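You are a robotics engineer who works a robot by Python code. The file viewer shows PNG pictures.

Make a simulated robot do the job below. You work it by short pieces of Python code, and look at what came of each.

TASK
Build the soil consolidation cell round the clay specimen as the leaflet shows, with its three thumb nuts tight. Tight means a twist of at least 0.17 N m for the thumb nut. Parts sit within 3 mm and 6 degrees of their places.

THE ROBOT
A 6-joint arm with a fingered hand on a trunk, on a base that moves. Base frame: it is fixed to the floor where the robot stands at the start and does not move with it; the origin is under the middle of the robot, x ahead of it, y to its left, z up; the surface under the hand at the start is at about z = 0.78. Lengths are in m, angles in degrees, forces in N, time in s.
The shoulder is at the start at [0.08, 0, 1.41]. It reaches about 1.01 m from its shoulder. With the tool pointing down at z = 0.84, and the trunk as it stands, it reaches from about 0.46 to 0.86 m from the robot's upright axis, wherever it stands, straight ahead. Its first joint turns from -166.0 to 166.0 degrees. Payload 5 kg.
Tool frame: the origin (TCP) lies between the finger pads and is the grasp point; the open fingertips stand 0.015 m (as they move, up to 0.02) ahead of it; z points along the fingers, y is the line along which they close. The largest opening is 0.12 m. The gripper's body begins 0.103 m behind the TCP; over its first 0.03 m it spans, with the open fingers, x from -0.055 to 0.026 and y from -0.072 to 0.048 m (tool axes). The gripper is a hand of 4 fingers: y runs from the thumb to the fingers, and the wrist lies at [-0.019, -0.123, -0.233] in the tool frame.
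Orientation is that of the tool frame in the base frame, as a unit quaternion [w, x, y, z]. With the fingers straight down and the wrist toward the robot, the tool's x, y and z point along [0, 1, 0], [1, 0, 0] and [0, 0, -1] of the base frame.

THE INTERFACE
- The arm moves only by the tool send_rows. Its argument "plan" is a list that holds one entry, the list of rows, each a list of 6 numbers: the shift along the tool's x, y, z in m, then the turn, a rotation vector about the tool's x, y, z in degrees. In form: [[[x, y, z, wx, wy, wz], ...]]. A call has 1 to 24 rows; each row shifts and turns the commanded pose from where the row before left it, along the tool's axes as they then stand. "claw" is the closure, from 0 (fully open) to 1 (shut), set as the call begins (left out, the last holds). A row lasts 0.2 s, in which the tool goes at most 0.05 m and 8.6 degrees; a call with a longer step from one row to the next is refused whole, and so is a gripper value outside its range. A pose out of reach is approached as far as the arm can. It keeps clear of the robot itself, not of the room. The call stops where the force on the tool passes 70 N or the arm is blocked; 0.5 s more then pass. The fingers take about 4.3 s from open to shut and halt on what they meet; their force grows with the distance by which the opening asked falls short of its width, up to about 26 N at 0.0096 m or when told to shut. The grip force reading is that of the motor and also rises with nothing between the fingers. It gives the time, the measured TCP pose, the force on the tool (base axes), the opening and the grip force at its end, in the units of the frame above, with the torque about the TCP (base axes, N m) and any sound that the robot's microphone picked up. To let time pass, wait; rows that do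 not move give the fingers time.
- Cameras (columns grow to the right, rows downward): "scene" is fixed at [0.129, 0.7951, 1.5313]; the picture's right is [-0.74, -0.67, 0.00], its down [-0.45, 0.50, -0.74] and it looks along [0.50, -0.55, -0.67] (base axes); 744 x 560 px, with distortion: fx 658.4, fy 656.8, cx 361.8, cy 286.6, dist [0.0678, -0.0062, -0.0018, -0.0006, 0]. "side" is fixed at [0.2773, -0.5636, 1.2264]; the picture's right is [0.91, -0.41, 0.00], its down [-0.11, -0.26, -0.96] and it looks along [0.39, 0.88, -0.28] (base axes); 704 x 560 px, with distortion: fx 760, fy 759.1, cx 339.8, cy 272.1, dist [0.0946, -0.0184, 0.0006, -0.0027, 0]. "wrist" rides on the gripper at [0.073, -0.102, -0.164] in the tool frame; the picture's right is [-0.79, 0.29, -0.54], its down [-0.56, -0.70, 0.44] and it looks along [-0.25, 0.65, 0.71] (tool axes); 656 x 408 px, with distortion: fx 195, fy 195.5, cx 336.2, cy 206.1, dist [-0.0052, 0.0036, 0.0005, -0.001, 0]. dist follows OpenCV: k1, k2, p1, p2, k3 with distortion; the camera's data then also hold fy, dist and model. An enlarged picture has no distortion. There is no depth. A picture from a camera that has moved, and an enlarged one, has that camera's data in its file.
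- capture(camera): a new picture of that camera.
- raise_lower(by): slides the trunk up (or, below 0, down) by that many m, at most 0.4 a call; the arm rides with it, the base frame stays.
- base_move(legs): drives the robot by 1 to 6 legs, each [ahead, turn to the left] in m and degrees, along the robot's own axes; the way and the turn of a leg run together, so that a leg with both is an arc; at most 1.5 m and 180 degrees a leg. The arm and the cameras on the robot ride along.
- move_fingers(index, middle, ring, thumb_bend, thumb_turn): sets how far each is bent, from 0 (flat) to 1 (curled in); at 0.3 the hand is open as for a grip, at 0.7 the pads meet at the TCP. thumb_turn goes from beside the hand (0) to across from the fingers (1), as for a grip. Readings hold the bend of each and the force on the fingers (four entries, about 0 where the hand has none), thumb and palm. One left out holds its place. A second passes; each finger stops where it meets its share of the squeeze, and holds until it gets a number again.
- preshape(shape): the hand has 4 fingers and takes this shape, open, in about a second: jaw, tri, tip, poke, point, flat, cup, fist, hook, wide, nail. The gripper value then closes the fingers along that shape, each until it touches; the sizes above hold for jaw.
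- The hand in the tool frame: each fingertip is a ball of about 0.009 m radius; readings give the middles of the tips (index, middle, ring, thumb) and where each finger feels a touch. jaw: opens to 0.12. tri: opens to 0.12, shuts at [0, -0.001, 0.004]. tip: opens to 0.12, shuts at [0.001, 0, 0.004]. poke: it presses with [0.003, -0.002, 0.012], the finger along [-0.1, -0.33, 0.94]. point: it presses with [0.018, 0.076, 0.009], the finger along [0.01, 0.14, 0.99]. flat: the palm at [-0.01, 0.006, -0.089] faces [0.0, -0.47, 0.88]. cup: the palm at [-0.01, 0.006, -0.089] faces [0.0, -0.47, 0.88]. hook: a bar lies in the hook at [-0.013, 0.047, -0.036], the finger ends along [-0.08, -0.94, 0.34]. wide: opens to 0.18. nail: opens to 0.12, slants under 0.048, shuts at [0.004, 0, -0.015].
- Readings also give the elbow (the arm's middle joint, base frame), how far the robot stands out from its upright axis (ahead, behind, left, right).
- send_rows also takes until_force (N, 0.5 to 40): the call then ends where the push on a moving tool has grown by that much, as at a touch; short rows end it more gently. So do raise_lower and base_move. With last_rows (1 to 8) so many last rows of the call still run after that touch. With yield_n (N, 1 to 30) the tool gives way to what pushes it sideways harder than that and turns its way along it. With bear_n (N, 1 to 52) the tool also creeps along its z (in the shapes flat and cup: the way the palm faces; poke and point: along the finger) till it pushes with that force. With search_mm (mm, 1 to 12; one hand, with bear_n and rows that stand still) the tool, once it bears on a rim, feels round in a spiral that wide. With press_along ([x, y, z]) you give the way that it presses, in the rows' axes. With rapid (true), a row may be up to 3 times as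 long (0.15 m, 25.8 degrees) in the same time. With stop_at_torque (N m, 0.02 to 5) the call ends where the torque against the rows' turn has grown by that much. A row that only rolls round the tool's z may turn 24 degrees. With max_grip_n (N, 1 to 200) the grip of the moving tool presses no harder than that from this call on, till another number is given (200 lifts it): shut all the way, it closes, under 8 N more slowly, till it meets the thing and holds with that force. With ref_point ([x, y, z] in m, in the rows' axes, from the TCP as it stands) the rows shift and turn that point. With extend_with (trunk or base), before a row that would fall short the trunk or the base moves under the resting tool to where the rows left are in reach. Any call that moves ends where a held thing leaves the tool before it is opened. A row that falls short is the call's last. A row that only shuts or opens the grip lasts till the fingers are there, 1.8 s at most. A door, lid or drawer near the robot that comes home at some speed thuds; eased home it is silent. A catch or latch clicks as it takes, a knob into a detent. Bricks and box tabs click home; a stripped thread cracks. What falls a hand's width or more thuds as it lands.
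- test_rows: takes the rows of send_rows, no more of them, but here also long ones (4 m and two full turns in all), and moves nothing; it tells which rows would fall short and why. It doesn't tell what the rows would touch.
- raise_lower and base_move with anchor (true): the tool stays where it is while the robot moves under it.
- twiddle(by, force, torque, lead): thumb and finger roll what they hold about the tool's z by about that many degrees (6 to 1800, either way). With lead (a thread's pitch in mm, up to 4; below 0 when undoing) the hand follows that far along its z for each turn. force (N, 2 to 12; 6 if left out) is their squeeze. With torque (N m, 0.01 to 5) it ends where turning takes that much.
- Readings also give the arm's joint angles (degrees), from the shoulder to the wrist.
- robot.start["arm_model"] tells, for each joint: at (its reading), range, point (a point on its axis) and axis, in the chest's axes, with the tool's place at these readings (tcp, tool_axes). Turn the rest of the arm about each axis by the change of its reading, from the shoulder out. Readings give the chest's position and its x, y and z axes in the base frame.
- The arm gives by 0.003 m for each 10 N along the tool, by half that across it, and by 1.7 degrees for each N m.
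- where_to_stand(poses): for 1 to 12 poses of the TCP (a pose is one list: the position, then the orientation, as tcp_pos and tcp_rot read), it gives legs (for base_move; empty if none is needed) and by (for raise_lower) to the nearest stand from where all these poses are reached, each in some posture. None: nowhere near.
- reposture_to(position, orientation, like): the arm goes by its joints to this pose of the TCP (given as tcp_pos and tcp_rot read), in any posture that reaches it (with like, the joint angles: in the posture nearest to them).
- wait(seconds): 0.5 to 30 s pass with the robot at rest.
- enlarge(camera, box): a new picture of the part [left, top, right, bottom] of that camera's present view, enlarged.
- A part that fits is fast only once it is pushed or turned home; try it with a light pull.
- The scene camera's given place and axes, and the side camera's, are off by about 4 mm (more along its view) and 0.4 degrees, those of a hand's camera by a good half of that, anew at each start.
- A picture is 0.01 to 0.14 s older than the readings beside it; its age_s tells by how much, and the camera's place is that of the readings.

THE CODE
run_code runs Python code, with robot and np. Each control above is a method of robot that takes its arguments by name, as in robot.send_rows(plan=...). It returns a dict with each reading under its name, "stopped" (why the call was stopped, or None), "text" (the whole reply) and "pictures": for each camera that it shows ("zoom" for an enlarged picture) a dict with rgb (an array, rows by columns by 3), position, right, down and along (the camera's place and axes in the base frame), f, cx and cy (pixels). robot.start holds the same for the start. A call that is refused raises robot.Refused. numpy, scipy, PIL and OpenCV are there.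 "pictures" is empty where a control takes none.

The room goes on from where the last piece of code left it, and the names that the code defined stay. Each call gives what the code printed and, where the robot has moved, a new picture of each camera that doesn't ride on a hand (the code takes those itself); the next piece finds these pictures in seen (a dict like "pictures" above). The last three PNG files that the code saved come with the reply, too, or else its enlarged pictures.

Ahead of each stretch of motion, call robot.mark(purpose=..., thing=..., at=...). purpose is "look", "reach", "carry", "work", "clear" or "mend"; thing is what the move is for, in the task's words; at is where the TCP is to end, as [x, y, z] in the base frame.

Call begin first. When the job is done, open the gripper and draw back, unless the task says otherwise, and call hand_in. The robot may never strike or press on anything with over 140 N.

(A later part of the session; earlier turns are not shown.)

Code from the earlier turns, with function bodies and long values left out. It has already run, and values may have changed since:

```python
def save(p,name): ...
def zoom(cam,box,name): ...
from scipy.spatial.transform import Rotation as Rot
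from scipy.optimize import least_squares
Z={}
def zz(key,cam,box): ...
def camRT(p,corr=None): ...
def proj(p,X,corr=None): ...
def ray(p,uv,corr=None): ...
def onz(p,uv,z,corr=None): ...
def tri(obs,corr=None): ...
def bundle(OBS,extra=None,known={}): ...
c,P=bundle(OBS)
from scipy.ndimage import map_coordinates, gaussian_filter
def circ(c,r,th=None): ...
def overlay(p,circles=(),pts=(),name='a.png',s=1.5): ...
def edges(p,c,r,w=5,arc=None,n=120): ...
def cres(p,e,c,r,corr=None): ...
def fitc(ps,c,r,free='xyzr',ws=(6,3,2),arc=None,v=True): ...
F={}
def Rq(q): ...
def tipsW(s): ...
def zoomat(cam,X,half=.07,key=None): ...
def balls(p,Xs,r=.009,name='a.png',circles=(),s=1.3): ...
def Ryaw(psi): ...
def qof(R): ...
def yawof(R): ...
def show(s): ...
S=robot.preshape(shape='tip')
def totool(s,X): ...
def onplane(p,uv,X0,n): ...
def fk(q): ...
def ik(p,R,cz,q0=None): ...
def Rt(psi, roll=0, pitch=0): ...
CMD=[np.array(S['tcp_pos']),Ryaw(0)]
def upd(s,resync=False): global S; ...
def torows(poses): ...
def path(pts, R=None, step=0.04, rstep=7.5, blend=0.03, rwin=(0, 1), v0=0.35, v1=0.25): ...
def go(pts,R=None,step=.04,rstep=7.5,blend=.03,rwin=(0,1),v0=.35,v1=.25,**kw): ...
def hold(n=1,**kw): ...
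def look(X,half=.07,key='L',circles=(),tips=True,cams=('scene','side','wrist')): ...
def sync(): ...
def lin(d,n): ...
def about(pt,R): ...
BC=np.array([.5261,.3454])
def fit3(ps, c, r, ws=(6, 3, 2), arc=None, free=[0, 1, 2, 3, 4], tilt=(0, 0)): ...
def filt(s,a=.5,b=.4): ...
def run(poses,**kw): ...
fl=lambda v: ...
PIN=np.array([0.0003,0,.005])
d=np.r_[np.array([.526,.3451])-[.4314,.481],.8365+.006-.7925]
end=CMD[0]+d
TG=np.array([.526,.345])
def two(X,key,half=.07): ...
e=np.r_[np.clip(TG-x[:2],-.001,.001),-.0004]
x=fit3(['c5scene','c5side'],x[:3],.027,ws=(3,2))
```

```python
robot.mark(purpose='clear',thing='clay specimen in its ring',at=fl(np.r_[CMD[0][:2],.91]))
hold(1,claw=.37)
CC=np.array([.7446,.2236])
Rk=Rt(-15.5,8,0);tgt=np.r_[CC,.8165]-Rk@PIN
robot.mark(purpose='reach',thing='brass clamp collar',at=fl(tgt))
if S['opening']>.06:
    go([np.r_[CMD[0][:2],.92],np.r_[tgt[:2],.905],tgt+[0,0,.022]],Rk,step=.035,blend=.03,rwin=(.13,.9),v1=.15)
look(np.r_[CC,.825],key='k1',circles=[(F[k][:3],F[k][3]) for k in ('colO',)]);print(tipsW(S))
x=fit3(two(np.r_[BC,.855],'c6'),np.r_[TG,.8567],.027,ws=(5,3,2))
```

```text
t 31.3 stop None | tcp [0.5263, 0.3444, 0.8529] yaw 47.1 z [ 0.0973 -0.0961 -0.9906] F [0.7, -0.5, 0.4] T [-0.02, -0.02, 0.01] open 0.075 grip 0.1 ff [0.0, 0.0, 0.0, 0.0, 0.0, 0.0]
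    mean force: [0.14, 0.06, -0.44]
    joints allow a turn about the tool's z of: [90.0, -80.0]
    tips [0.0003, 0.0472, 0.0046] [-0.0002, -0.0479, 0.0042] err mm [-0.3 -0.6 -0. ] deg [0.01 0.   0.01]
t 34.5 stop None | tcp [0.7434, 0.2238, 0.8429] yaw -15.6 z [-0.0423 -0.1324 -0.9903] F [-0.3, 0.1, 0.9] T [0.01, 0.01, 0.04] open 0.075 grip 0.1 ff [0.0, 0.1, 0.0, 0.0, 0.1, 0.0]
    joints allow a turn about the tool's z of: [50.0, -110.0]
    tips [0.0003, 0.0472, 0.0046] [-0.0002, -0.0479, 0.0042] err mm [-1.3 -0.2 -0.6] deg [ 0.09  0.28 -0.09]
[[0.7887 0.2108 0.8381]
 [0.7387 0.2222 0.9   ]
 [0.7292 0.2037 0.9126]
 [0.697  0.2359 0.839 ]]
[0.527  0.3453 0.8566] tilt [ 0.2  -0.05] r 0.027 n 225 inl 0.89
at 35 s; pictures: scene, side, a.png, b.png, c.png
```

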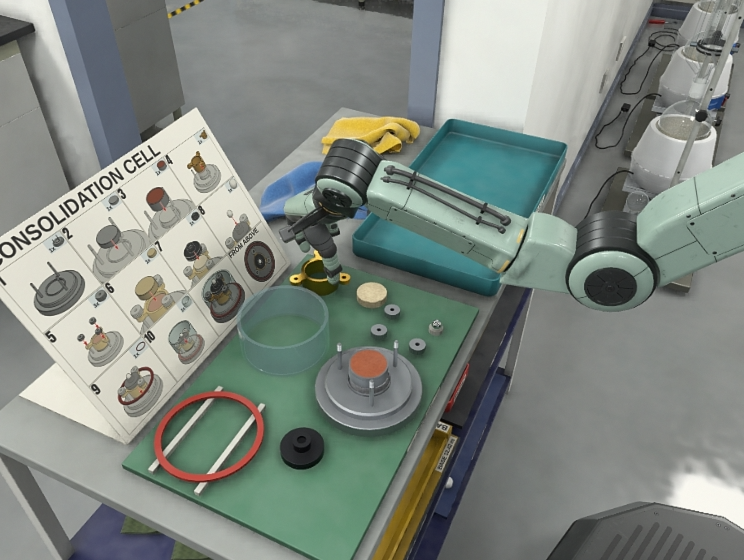

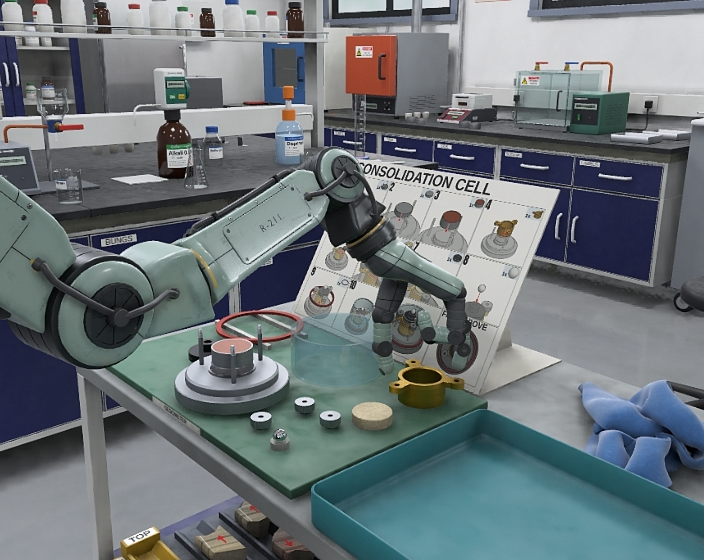

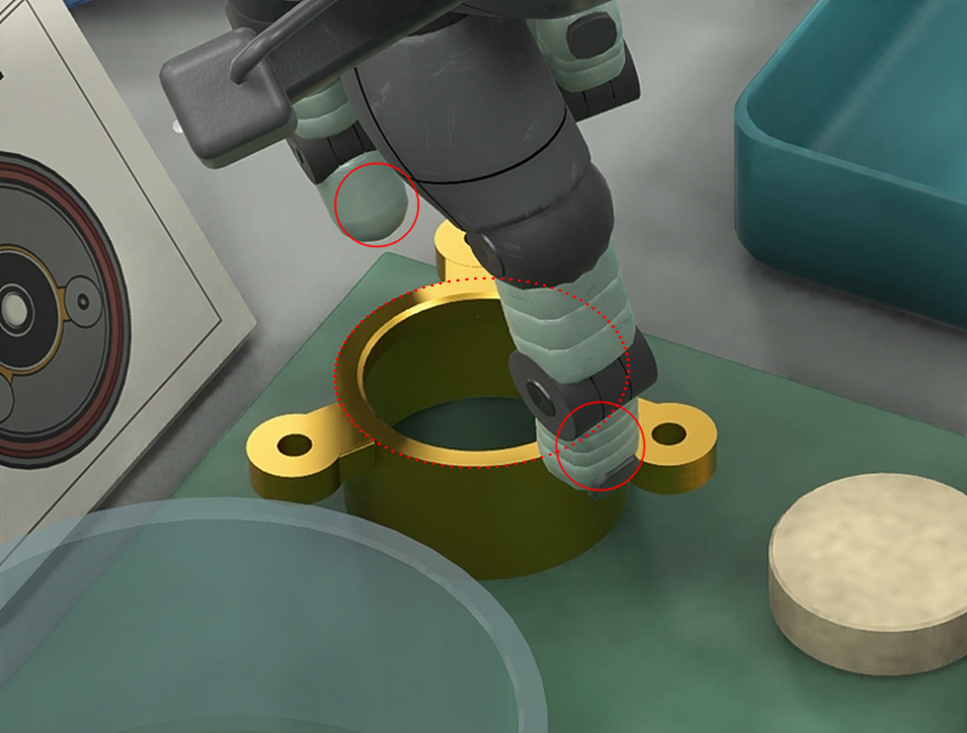

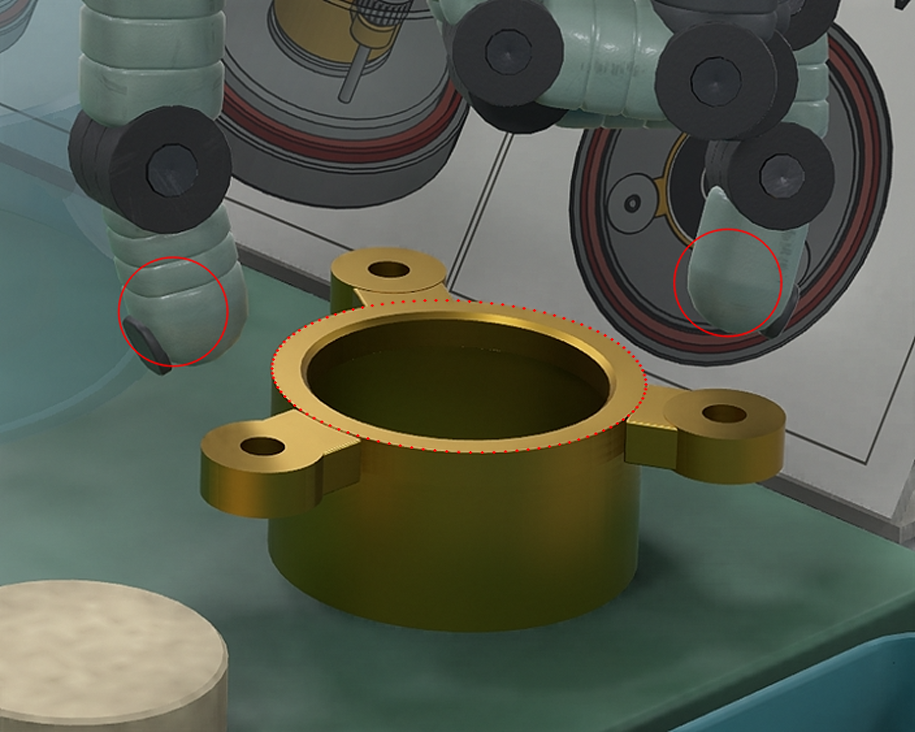

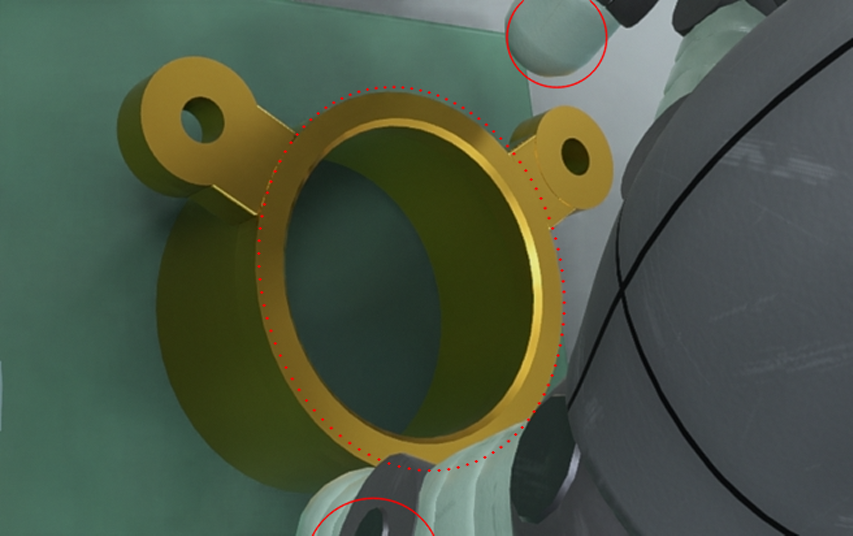

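```python
go([CMD[0]+[-.0005,.0002,-.0225]],step=.01,v1=.2)
hold(1,claw=1,max_grip_n=18)
look(np.r_[CC,.825],key='k2',circles=[(F[k][:3],F[k][3]) for k in ('colO',)]+[(P[h],.0035) for h in ('H1','H2','H3')],tips=False);
```

```text
t 35.6 stop None | tcp [0.7446, 0.2254, 0.8205] yaw -15.6 z [-0.0423 -0.1324 -0.9903] F [0.4, 0.0, -0.5] T [-0.02, -0.01, 0.03] open 0.075 grip 0.1 ff [0.1, 0.1, 0.0, 0.0, 0.0, 0.0]
    joints allow a turn about the tool's z of: [40.0, -100.0]
    tips [0.0003, 0.0472, 0.0046] [-0.0002, -0.0479, 0.0042] err mm [ 1.   1.3 -0.2] deg [ 0.06  0.17 -0.05]
t 37.3 stop None | tcp [0.7446, 0.2252, 0.8204] yaw -15.6 z [-0.0423 -0.1324 -0.9903] F [-0.2, -0.3, -0.4] T [-0.01, 0.03, -0.05] open 0.054 grip 18.1 ff [17.4, 0.0, 0.0, 0.0, 17.1, 0.1]
    mean force: [0.2, -0.1, 0.12]
    touch: [[0.0012, 0.0293, 0.0058], -, -, [0.0006, -0.0318, 0.0036]]
    joints allow a turn about the tool's z of: [40.0, -100.0]
    tips [-0.0004, 0.0349, 0.0048] [-0.0003, -0.0395, 0.0041] err mm [ 0.5  0.5 -0.2] deg [ 0.03  0.1  -0.03]
at 37 s; pictures: scene, side, a.png, b.png, c.png
```

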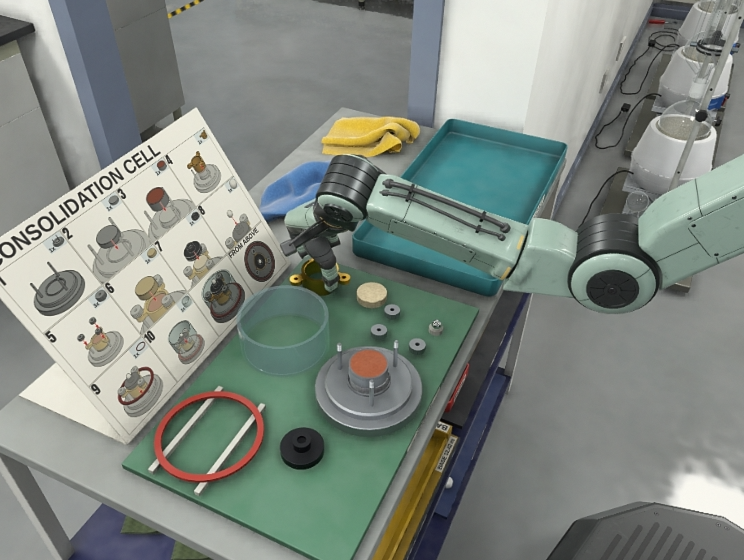

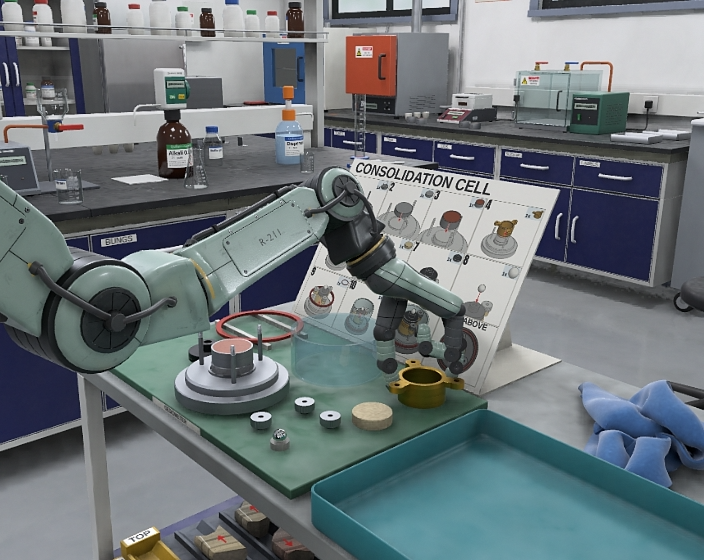

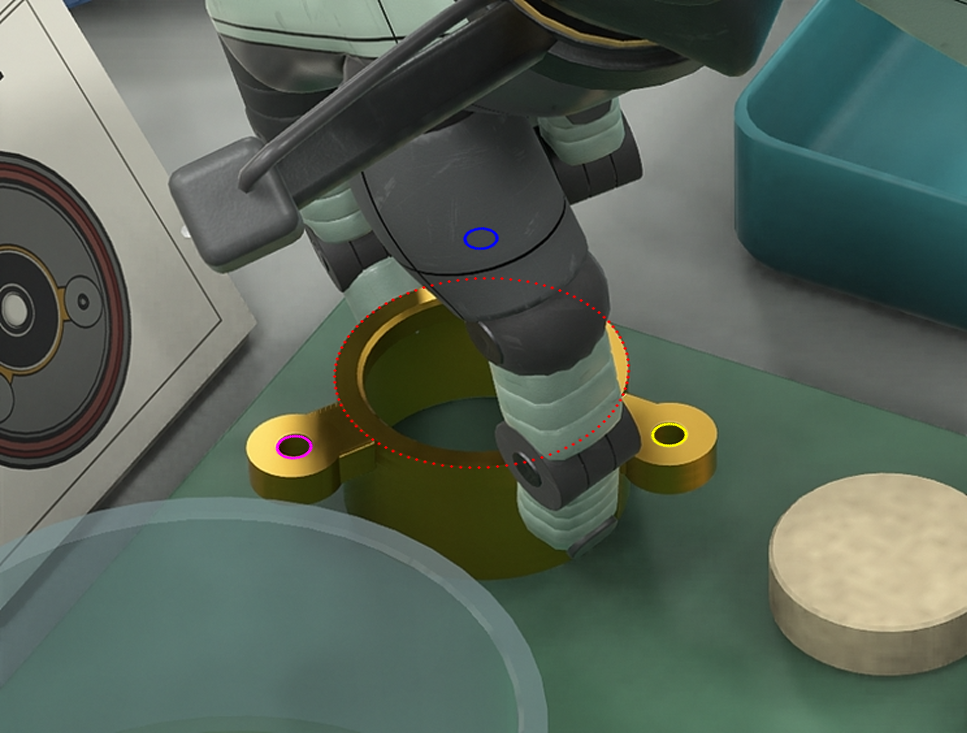

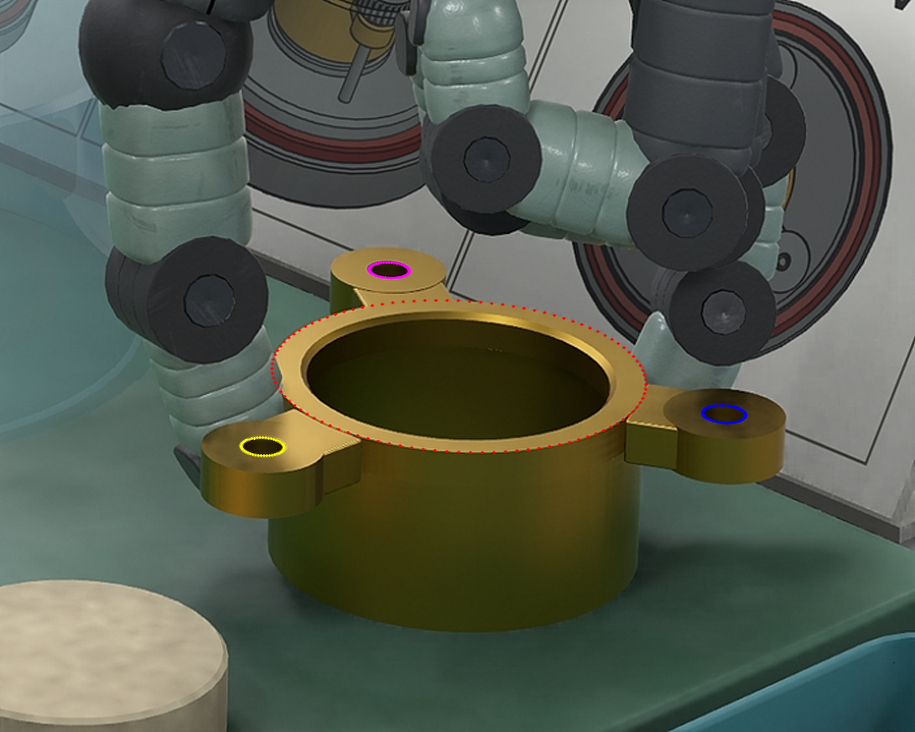

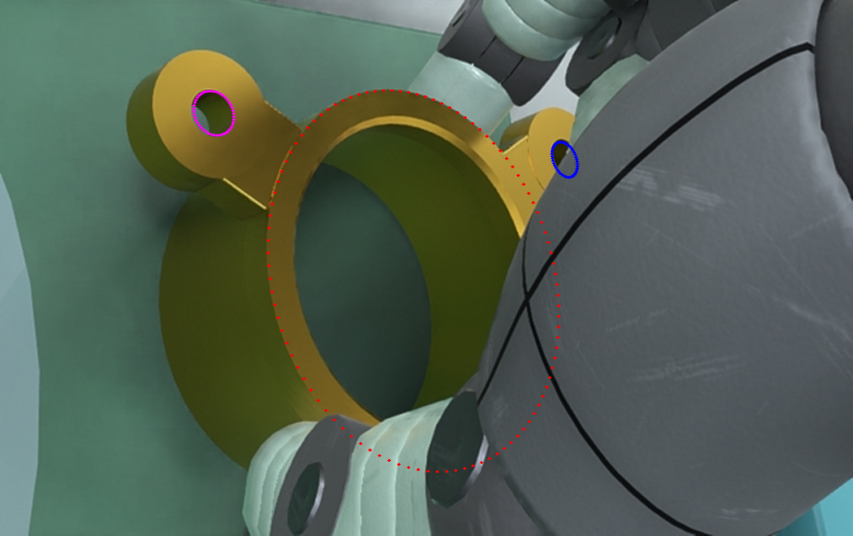

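```python
Rz=lambda a:Rot.from_euler('z',a,degrees=True).as_matrix()
Q=Rz(61.05);end=np.r_[.5265,.3453,.8955]+Q@(CMD[0]-np.r_[CC,.8242])
robot.mark(purpose='carry',thing='brass clamp collar',at=fl(end-[0,0,.033]))
go([np.r_[CMD[0][:2],.925],np.r_[end[:2],.933],end],Q@CMD[1],step=.028,blend=.03,v0=.2,v1=.15,rwin=(.15,.88))
SA=np.array([16.37,136.37,256.37])
def colpts(c,a=0,tilt=(0,0)):
    T=Rot.from_rotvec([tilt[0],tilt[1],0]).as_matrix()
    return [np.array(c)+T@np.array([.0451*np.cos(np.radians(s+a)),.0451*np.sin(np.radians(s+a)),0]) for s in SA]
c=np.r_[.5265,.3453,.8955]
look(np.r_[BC,.875],key='k3',circles=[(c,.0311)]+[(h,.0035) for h in colpts(c)],tips=False);
```

```text
t 41.2 stop None | tcp [0.526, 0.3452, 0.8908] yaw 45.4 z [ 0.0962 -0.1019 -0.9901] F [-0.4, -1.0, -2.9] T [-0.02, -0.02, 0.02] open 0.0537 grip 18.1 ff [17.1, 0.0, 0.1, 0.1, 17.0, 0.0]
    touch: [[0.0017, 0.0295, 0.0051], -, -, [-0.0009, -0.0325, 0.0041]]
    joints allow a turn about the tool's z of: [80.0, -70.0]
    tips [-0.0003, 0.0343, 0.0053] [-0.0003, -0.0395, 0.0041] err mm [ 0.8 -0.5 -1. ] deg [-0.09 -0.   -0.04]
at 41 s; pictures: scene, side, a.png, b.png, c.png
```

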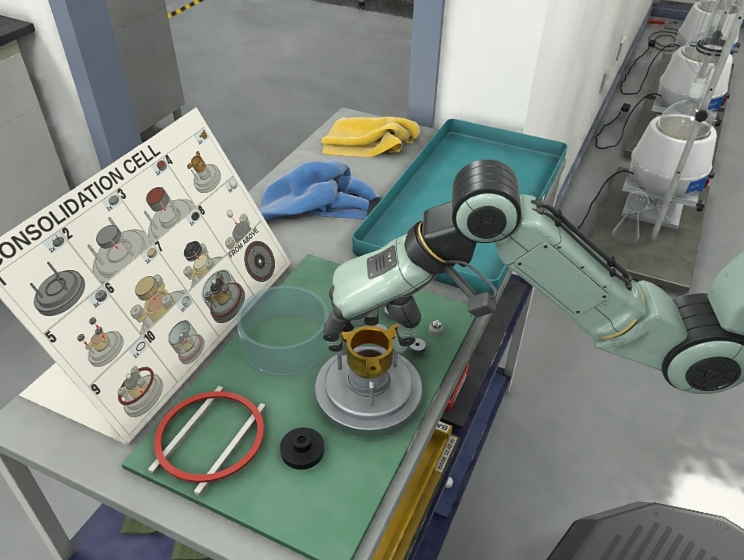

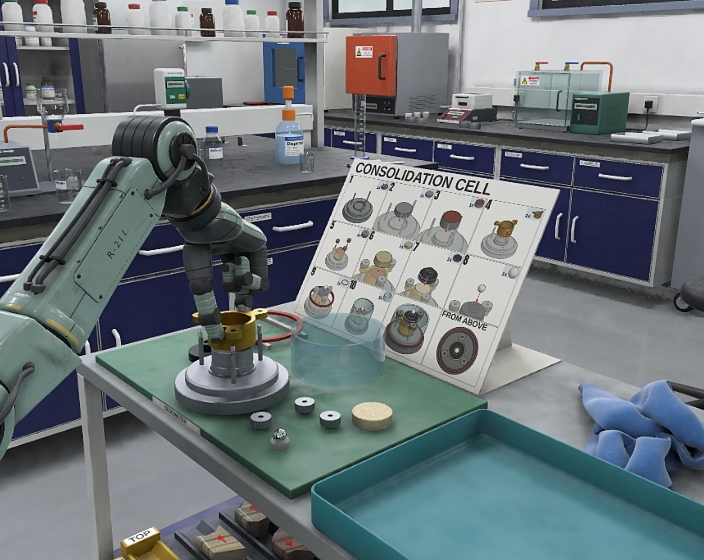

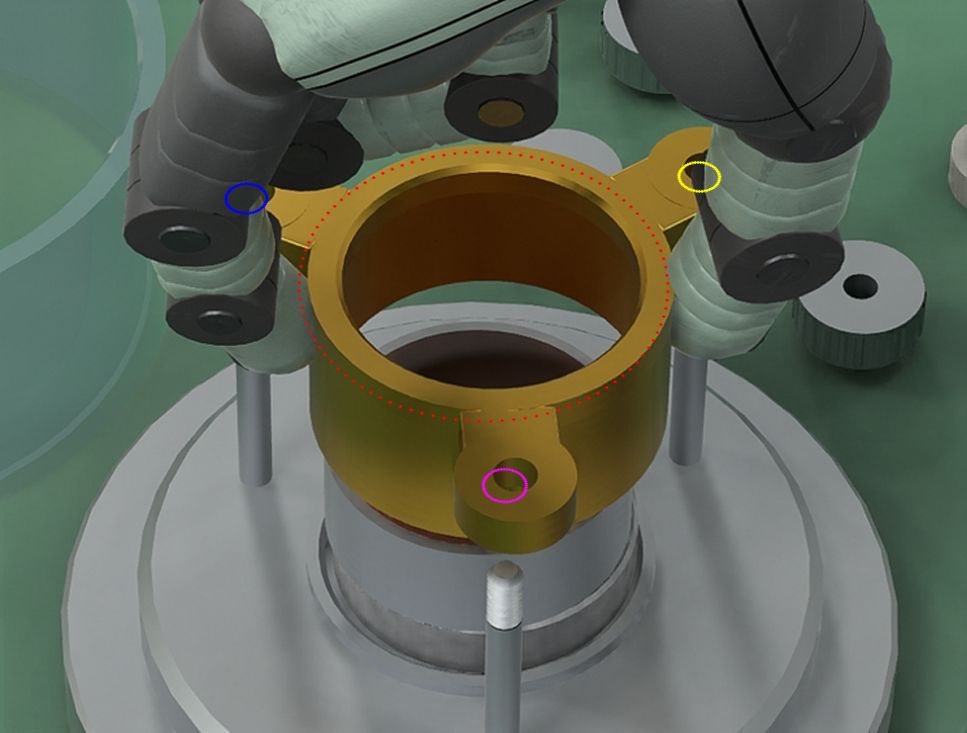

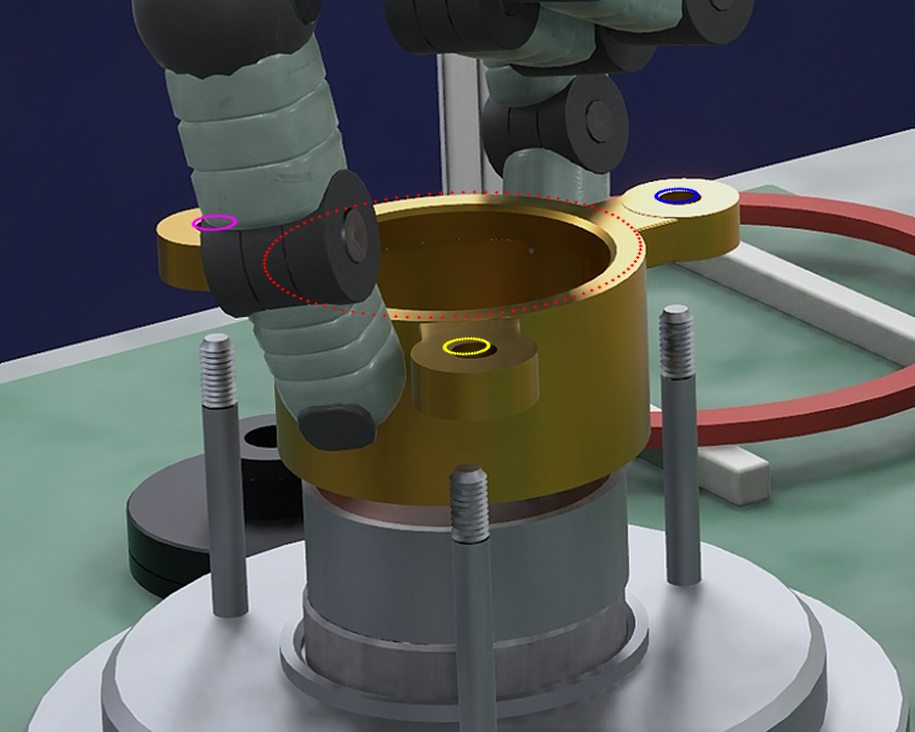

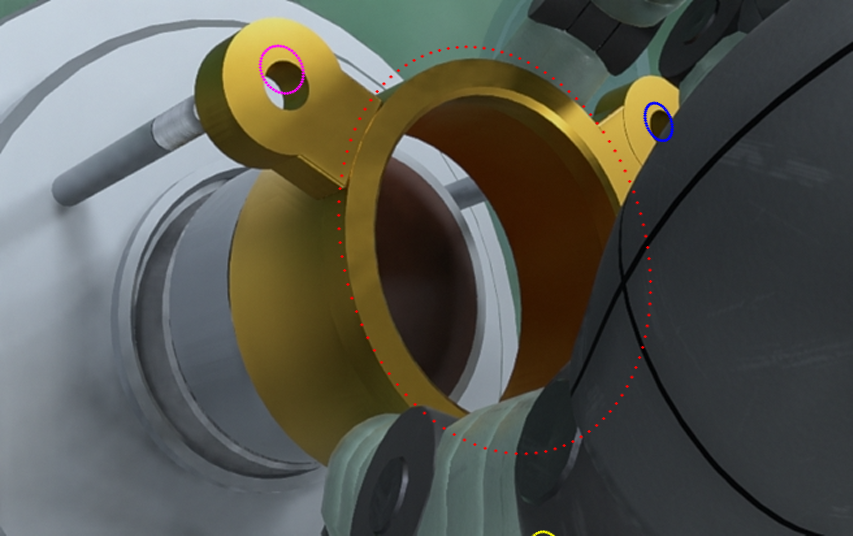

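```python
def fitpose(ps,model,x0,ws=(6,3,2),free=[0,1,2,3,4,5],name=None):
    ps=[Z[p] if isinstance(p,str) else p for p in ps];x=np.array(x0,float)
    def fr(p,x):
        Q=Rot.from_rotvec(x[3:]).as_matrix();q=dict(p)
        for k in ('right','down','along'): q[k]=Q.T@p[k]
        q['position']=Q.T@(p['position']-x[:3]);return q
    for p in ps:
        if 'g' not in p: p['g']=np.stack([gaussian_filter(p['rgb'][...,i].astype(float),.8) for i in range(3)],-1)
    for w in ws:
        E=[[edges(fr(p,x),np.array(c,float),r,w,arc,n=int(np.clip(r*5000,30,160))) for c,r,arc in model] for p in ps]
        def res(y):
            z=x.copy();z[free]=y;out=[]
            for p,Ep in zip(ps,E):
                q=fr(p,z)
                out+=[cres(q,e,np.array(c,float),r) for e,(c,r,arc) in zip(Ep,model) if len(e)]
            return np.concatenate(out)
        s=least_squares(res,x[free],loss='cauchy',f_scale=.5,x_scale=np.array([1e-3]*3+[.03]*3)[free]);x[free]=s.x
    print('pose',x[:3],'rot',np.degrees(x[3:]).round(2),'n',len(s.fun),'inl',(abs(s.fun)<.7).mean().round(2))
    if name:
        for p,n in zip(ps,('a.png','b.png','c.png')): overlay(fr(p,x),[(np.array(c,float),r) for c,r,a in model],name=n,s=1.3)
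    return x
MC=[([0,0,0],.0311,None),([0,0,-.0009],.0252,None),([0,0,-.032],.031,(-70,70))]+[(h,.0034,None) for h in colpts([0,0,0])]+[(h,.0100,None) for h in colpts([0,0,0])]
print(tri([('k3scene',(491/1.3,276/1.3)),('k3side',(457/1.3,258/1.3))]))
x=fitpose(['k3scene','k3side'],MC,[.5264,.3433,.8955,0,0,.01],name=1)
```

```text
(array([0.5266, 0.3431, 0.8952]), [np.float64(0.04), np.float64(0.04)])
pose [0.5268 0.343  0.8956] rot [ 0.24 -0.    0.56] n 979 inl 0.76
at 41 s; pictures: a.png, b.png
```

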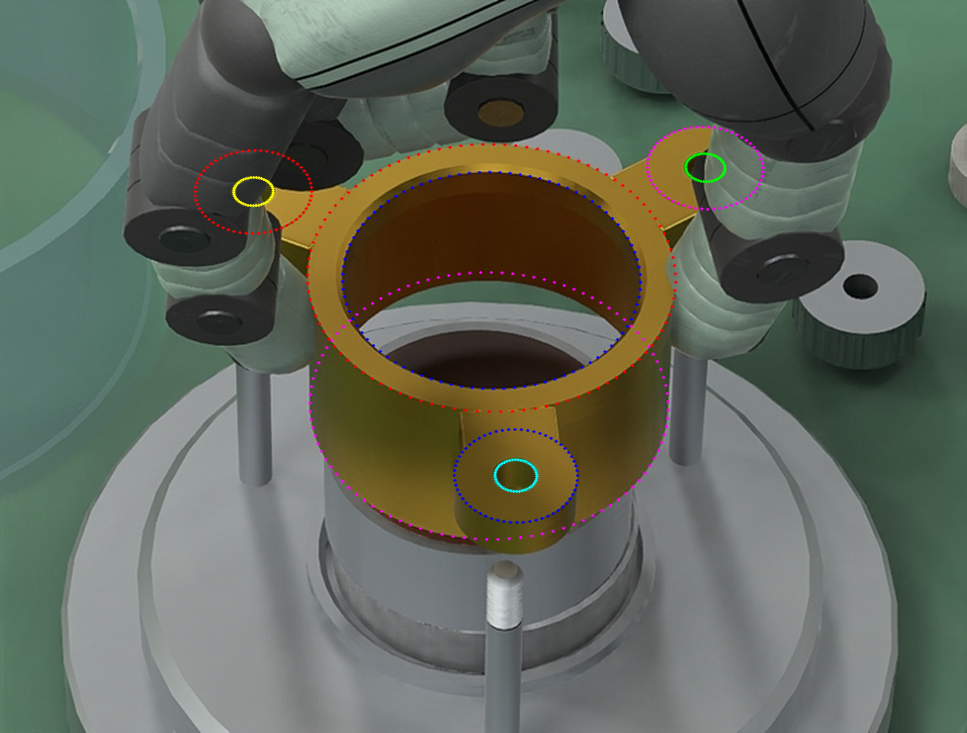

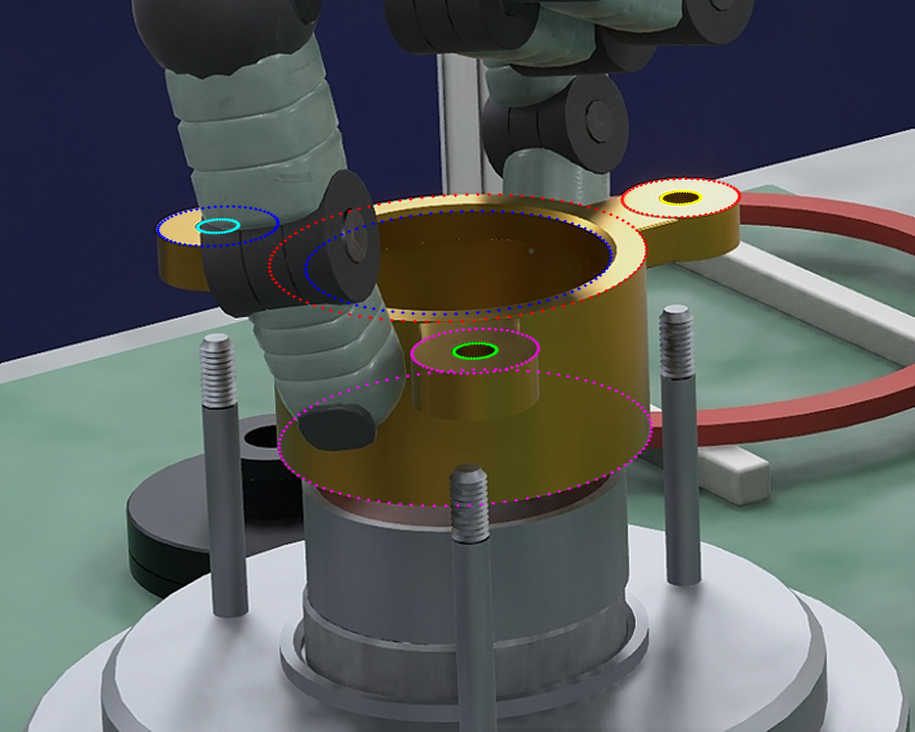

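```python
def corr(x,tg,n,rot=1.0,extra=None):
    # move so that the held part goes from pose x to position tg, upright
    out=[]
    for i in range(n):
        u=(i+1)/n;Q=Rot.from_rotvec(-x[3:6]*u*rot).as_matrix()
        out.append((x[:3]+u*(np.array(tg)-x[:3])+Q@(CMD[0]-x[:3]),Q@CMD[1]))
    if extra:
        p,R=out[-1];out+=[(p+[0,0,extra[0]*(i+1)/extra[1]],R) for i in range(extra[1])]
    return out
run(corr(x,[.5267,.3453,.8905],3))
x=fitpose(two(np.r_[BC,.875],'k4'),MC,[.5267,.3453,.8905,0,0,0])
if np.linalg.norm(x[:2]-[.5267,.3453])<.0012:
    run(corr(x,[.5266,.3454,x[2]-.0007],1,rot=.6,extra=(-.0058,5)),until_force=3)
    x=fitpose(two(np.r_[BC,.875],'k5'),MC,[.5266,.3454,S['tcp_pos'][2]+.0045,0,0,0],name=1)
```

```text
t 42.0 stop None | tcp [0.5241, 0.3482, 0.8858] yaw 44.9 z [ 0.0958 -0.1024 -0.9901] F [-0.2, 0.4, -2.7] T [-0.02, 0.01, -0.01] open 0.0537 grip 18.1 ff [17.0, 0.0, 0.2, 0.0, 17.0, 0.1]
    touch: [[0.0013, 0.0286, 0.005], -, -, [-0.0002, -0.0317, 0.0039]]
    joints allow a turn about the tool's z of: [80.0, -70.0]
    tips [-0.0003, 0.0343, 0.0053] [-0.0003, -0.0395, 0.0041] err mm [-1.4  0.4 -0.4] deg [ 0.21 -0.03  0.03]
pose [0.526  0.3465 0.8904] rot [0.27 0.04 0.05] n 972 inl 0.81
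at 42 s; pictures: scene, side, 143_zoom.png, 144_zoom.png
```

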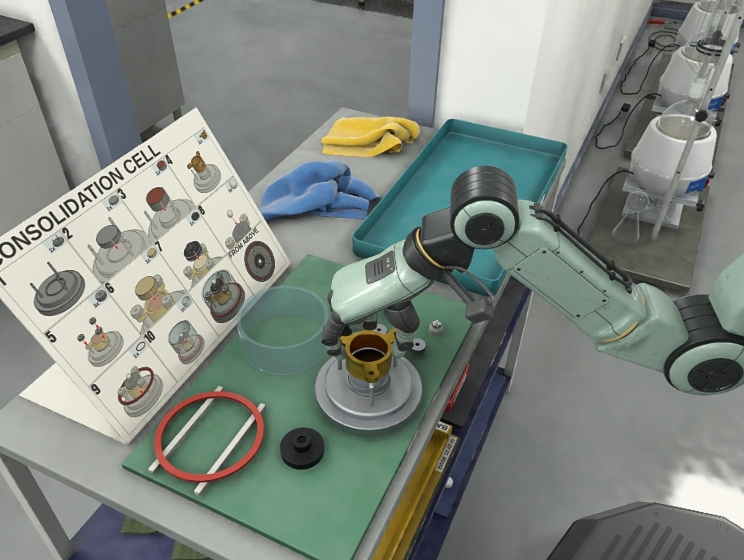

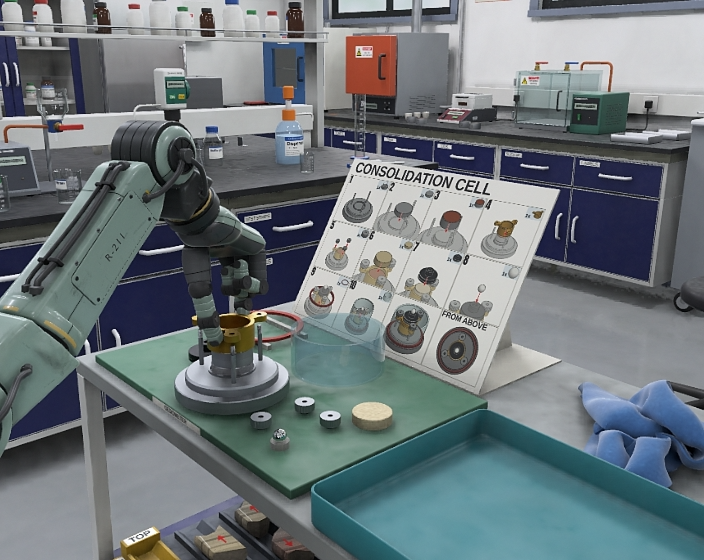

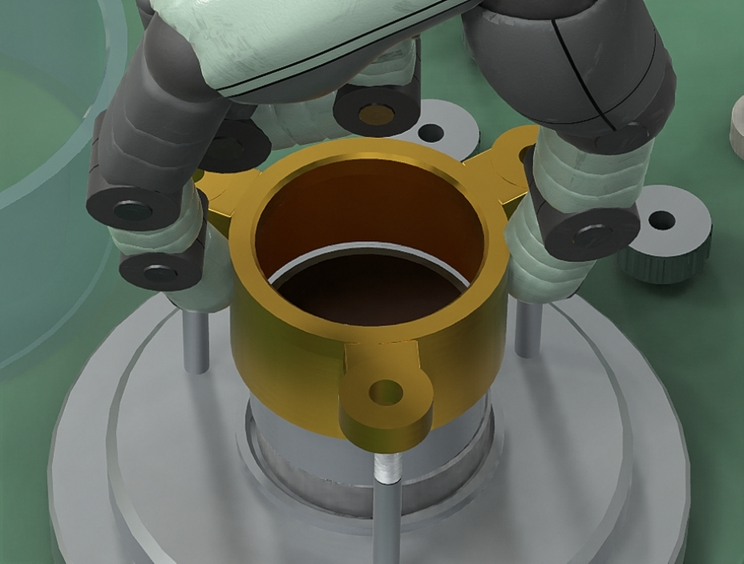

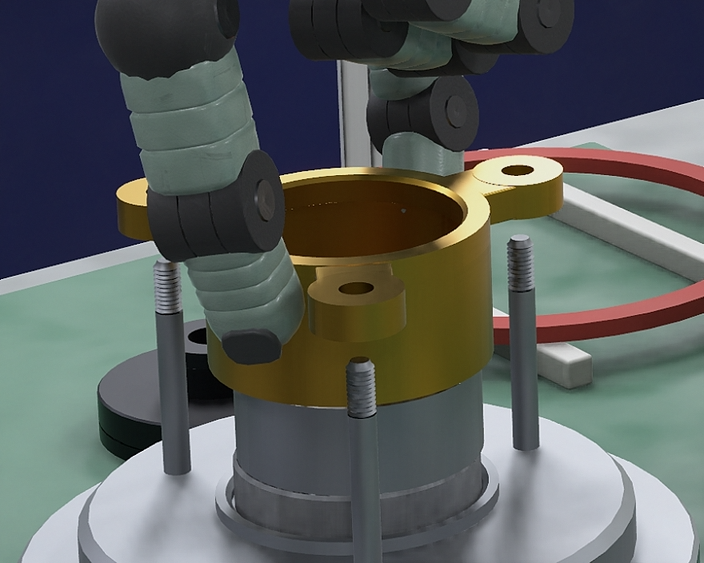

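```python
run(lin([.0006,-.0009,-.0008],2))
x=fitpose(two(np.r_[BC,.875],'k4'),MC,[.5265,.3455,.8896,0,0,0])
if np.linalg.norm(x[:2]-[.5268,.3453])<.0009:
    run(lin([0,0,-.0056],6),until_force=3)
    x=fitpose(two(np.r_[BC,.875],'k5'),MC,[.5266,.3454,S['tcp_pos'][2]+.0045,0,0,0],name=1)
```

```text
t 42.7 stop None | tcp [0.5264, 0.3482, 0.8856] yaw 44.9 z [ 0.0958 -0.1024 -0.9901] F [-0.8, -0.5, -2.8] T [-0.02, 0.02, 0.01] open 0.0537 grip 17.6 ff [16.9, 0.1, 0.0, 0.1, 17.1, 0.0]
    touch: [[0.0008, 0.0283, 0.0059], -, -, [0.0005, -0.0312, 0.0043]]
    joints allow a turn about the tool's z of: [80.0, -70.0]
    tips [-0.0003, 0.0343, 0.0053] [-0.0003, -0.0395, 0.0041] err mm [1.  1.1 0.4] deg [ 0.12 -0.02  0.02]
pose [0.5269 0.3457 0.89  ] rot [ 0.24 -0.01  0.09] n 973 inl 0.8
t 44.2 stop None | tcp [0.5249, 0.3464, 0.8804] yaw 44.9 z [ 0.0958 -0.1024 -0.9901] F [-0.7, 0.8, -3.5] T [0.01, 0.01, 0.02] open 0.0537 grip 18.0 ff [16.9, 0.0, 0.1, 0.1, 17.0, 0.0]
    touch: [[0.0003, 0.0286, 0.0048], -, -, [0.0, -0.0325, 0.0042]]
    joints allow a turn about the tool's z of: [90.0, -70.0]
    tips [-0.0003, 0.0343, 0.0053] [0.0009, -0.0389, 0.004] err mm [-1.  -1.2  0.6] deg [ 0.07 -0.01  0.01]
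pose [0.5262 0.3452 0.8841] rot [ 0.62  0.01 -0.75] n 960 inl 0.8
at 44 s; pictures: scene, side, a.png, b.png
```

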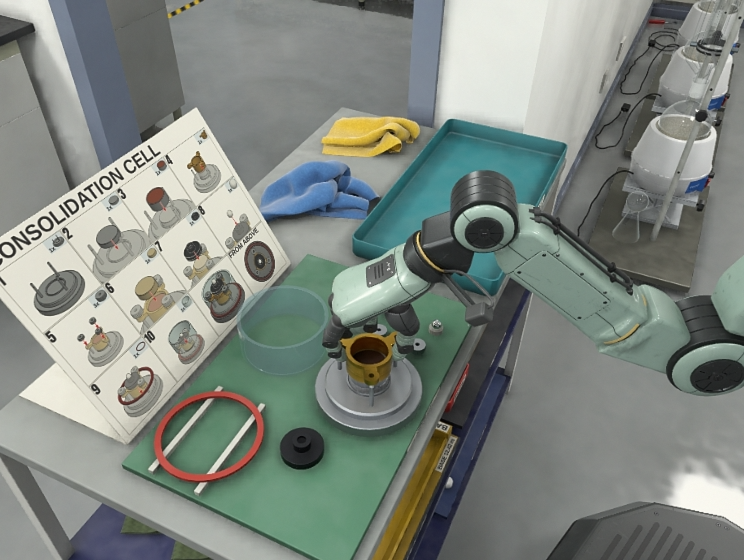

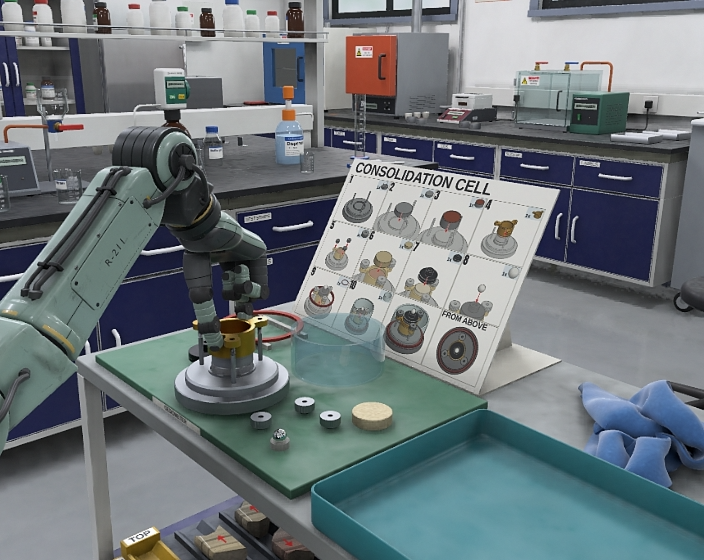

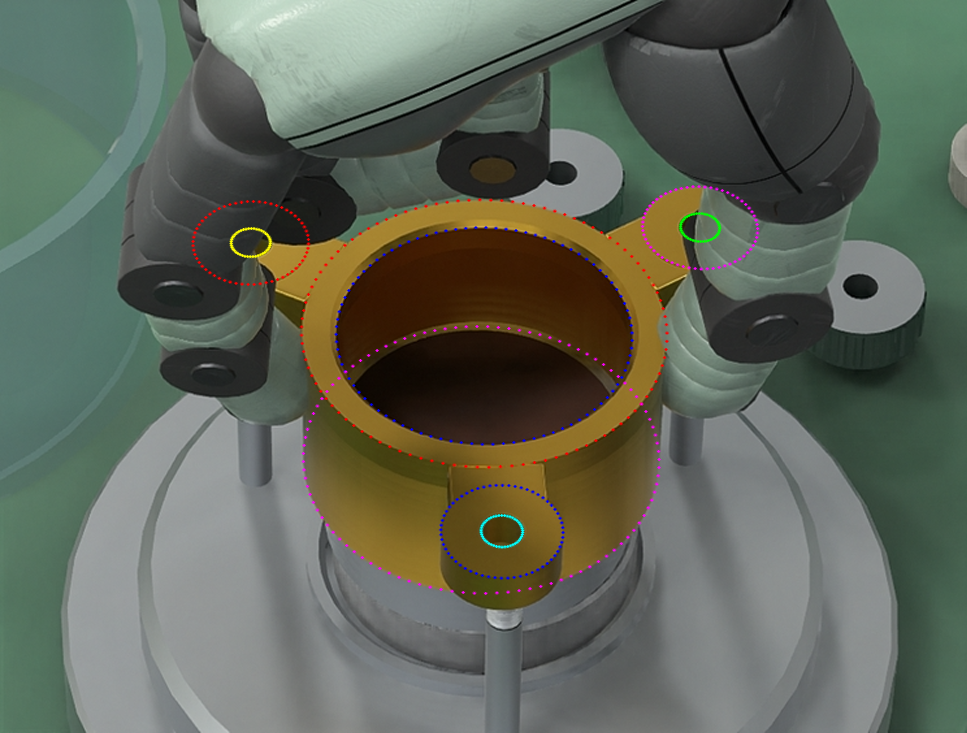

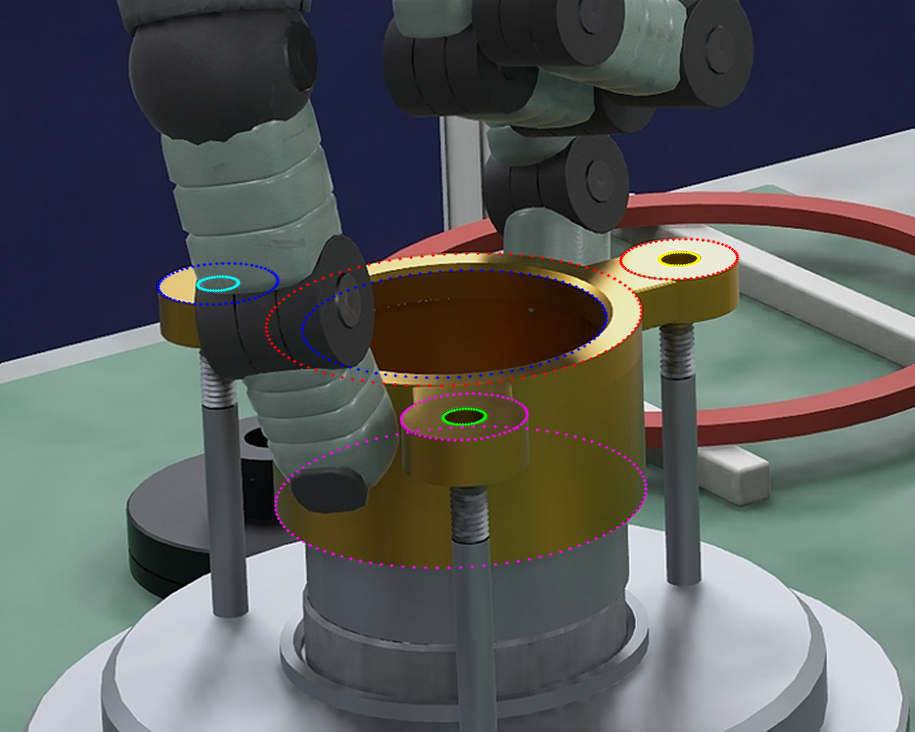

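```python
run(corr(x,[.5261,.3454,x[2]-.0008],1,rot=.9,extra=(-.0225,17)),until_force=6)
x=fitpose(two(np.r_[BC,.86],'k6'),MC,[.5261,.3454,S['tcp_pos'][2]+.004,0,0,0],name=1,ws=(8,4,2))
```

```text
t 48.0 stop None | tcp [0.5239, 0.3461, 0.8583] yaw 45.3 z [ 0.0978 -0.1136 -0.9887] F [-1.2, 0.0, 0.7] T [0.03, -0.04, -0.04] open 0.053 grip 18.3 ff [17.1, 0.1, 0.0, 0.0, 18.4, 0.0]
    touch: [[0.0008, 0.029, 0.0054], -, -, [-0.0011, -0.0316, 0.0031]]
    joints allow a turn about the tool's z of: [90.0, -80.0]
    tips [0.0002, 0.0351, 0.0047] [0.0, -0.0394, 0.0031] err mm [-1.3 -1.   1.5] deg [-0.07 -0.08 -0.33]
pose [0.5262 0.3454 0.8627] rot [-0.49  0.16  0.69] n 925 inl 0.72
at 48 s; pictures: scene, side, a.png, b.png
```

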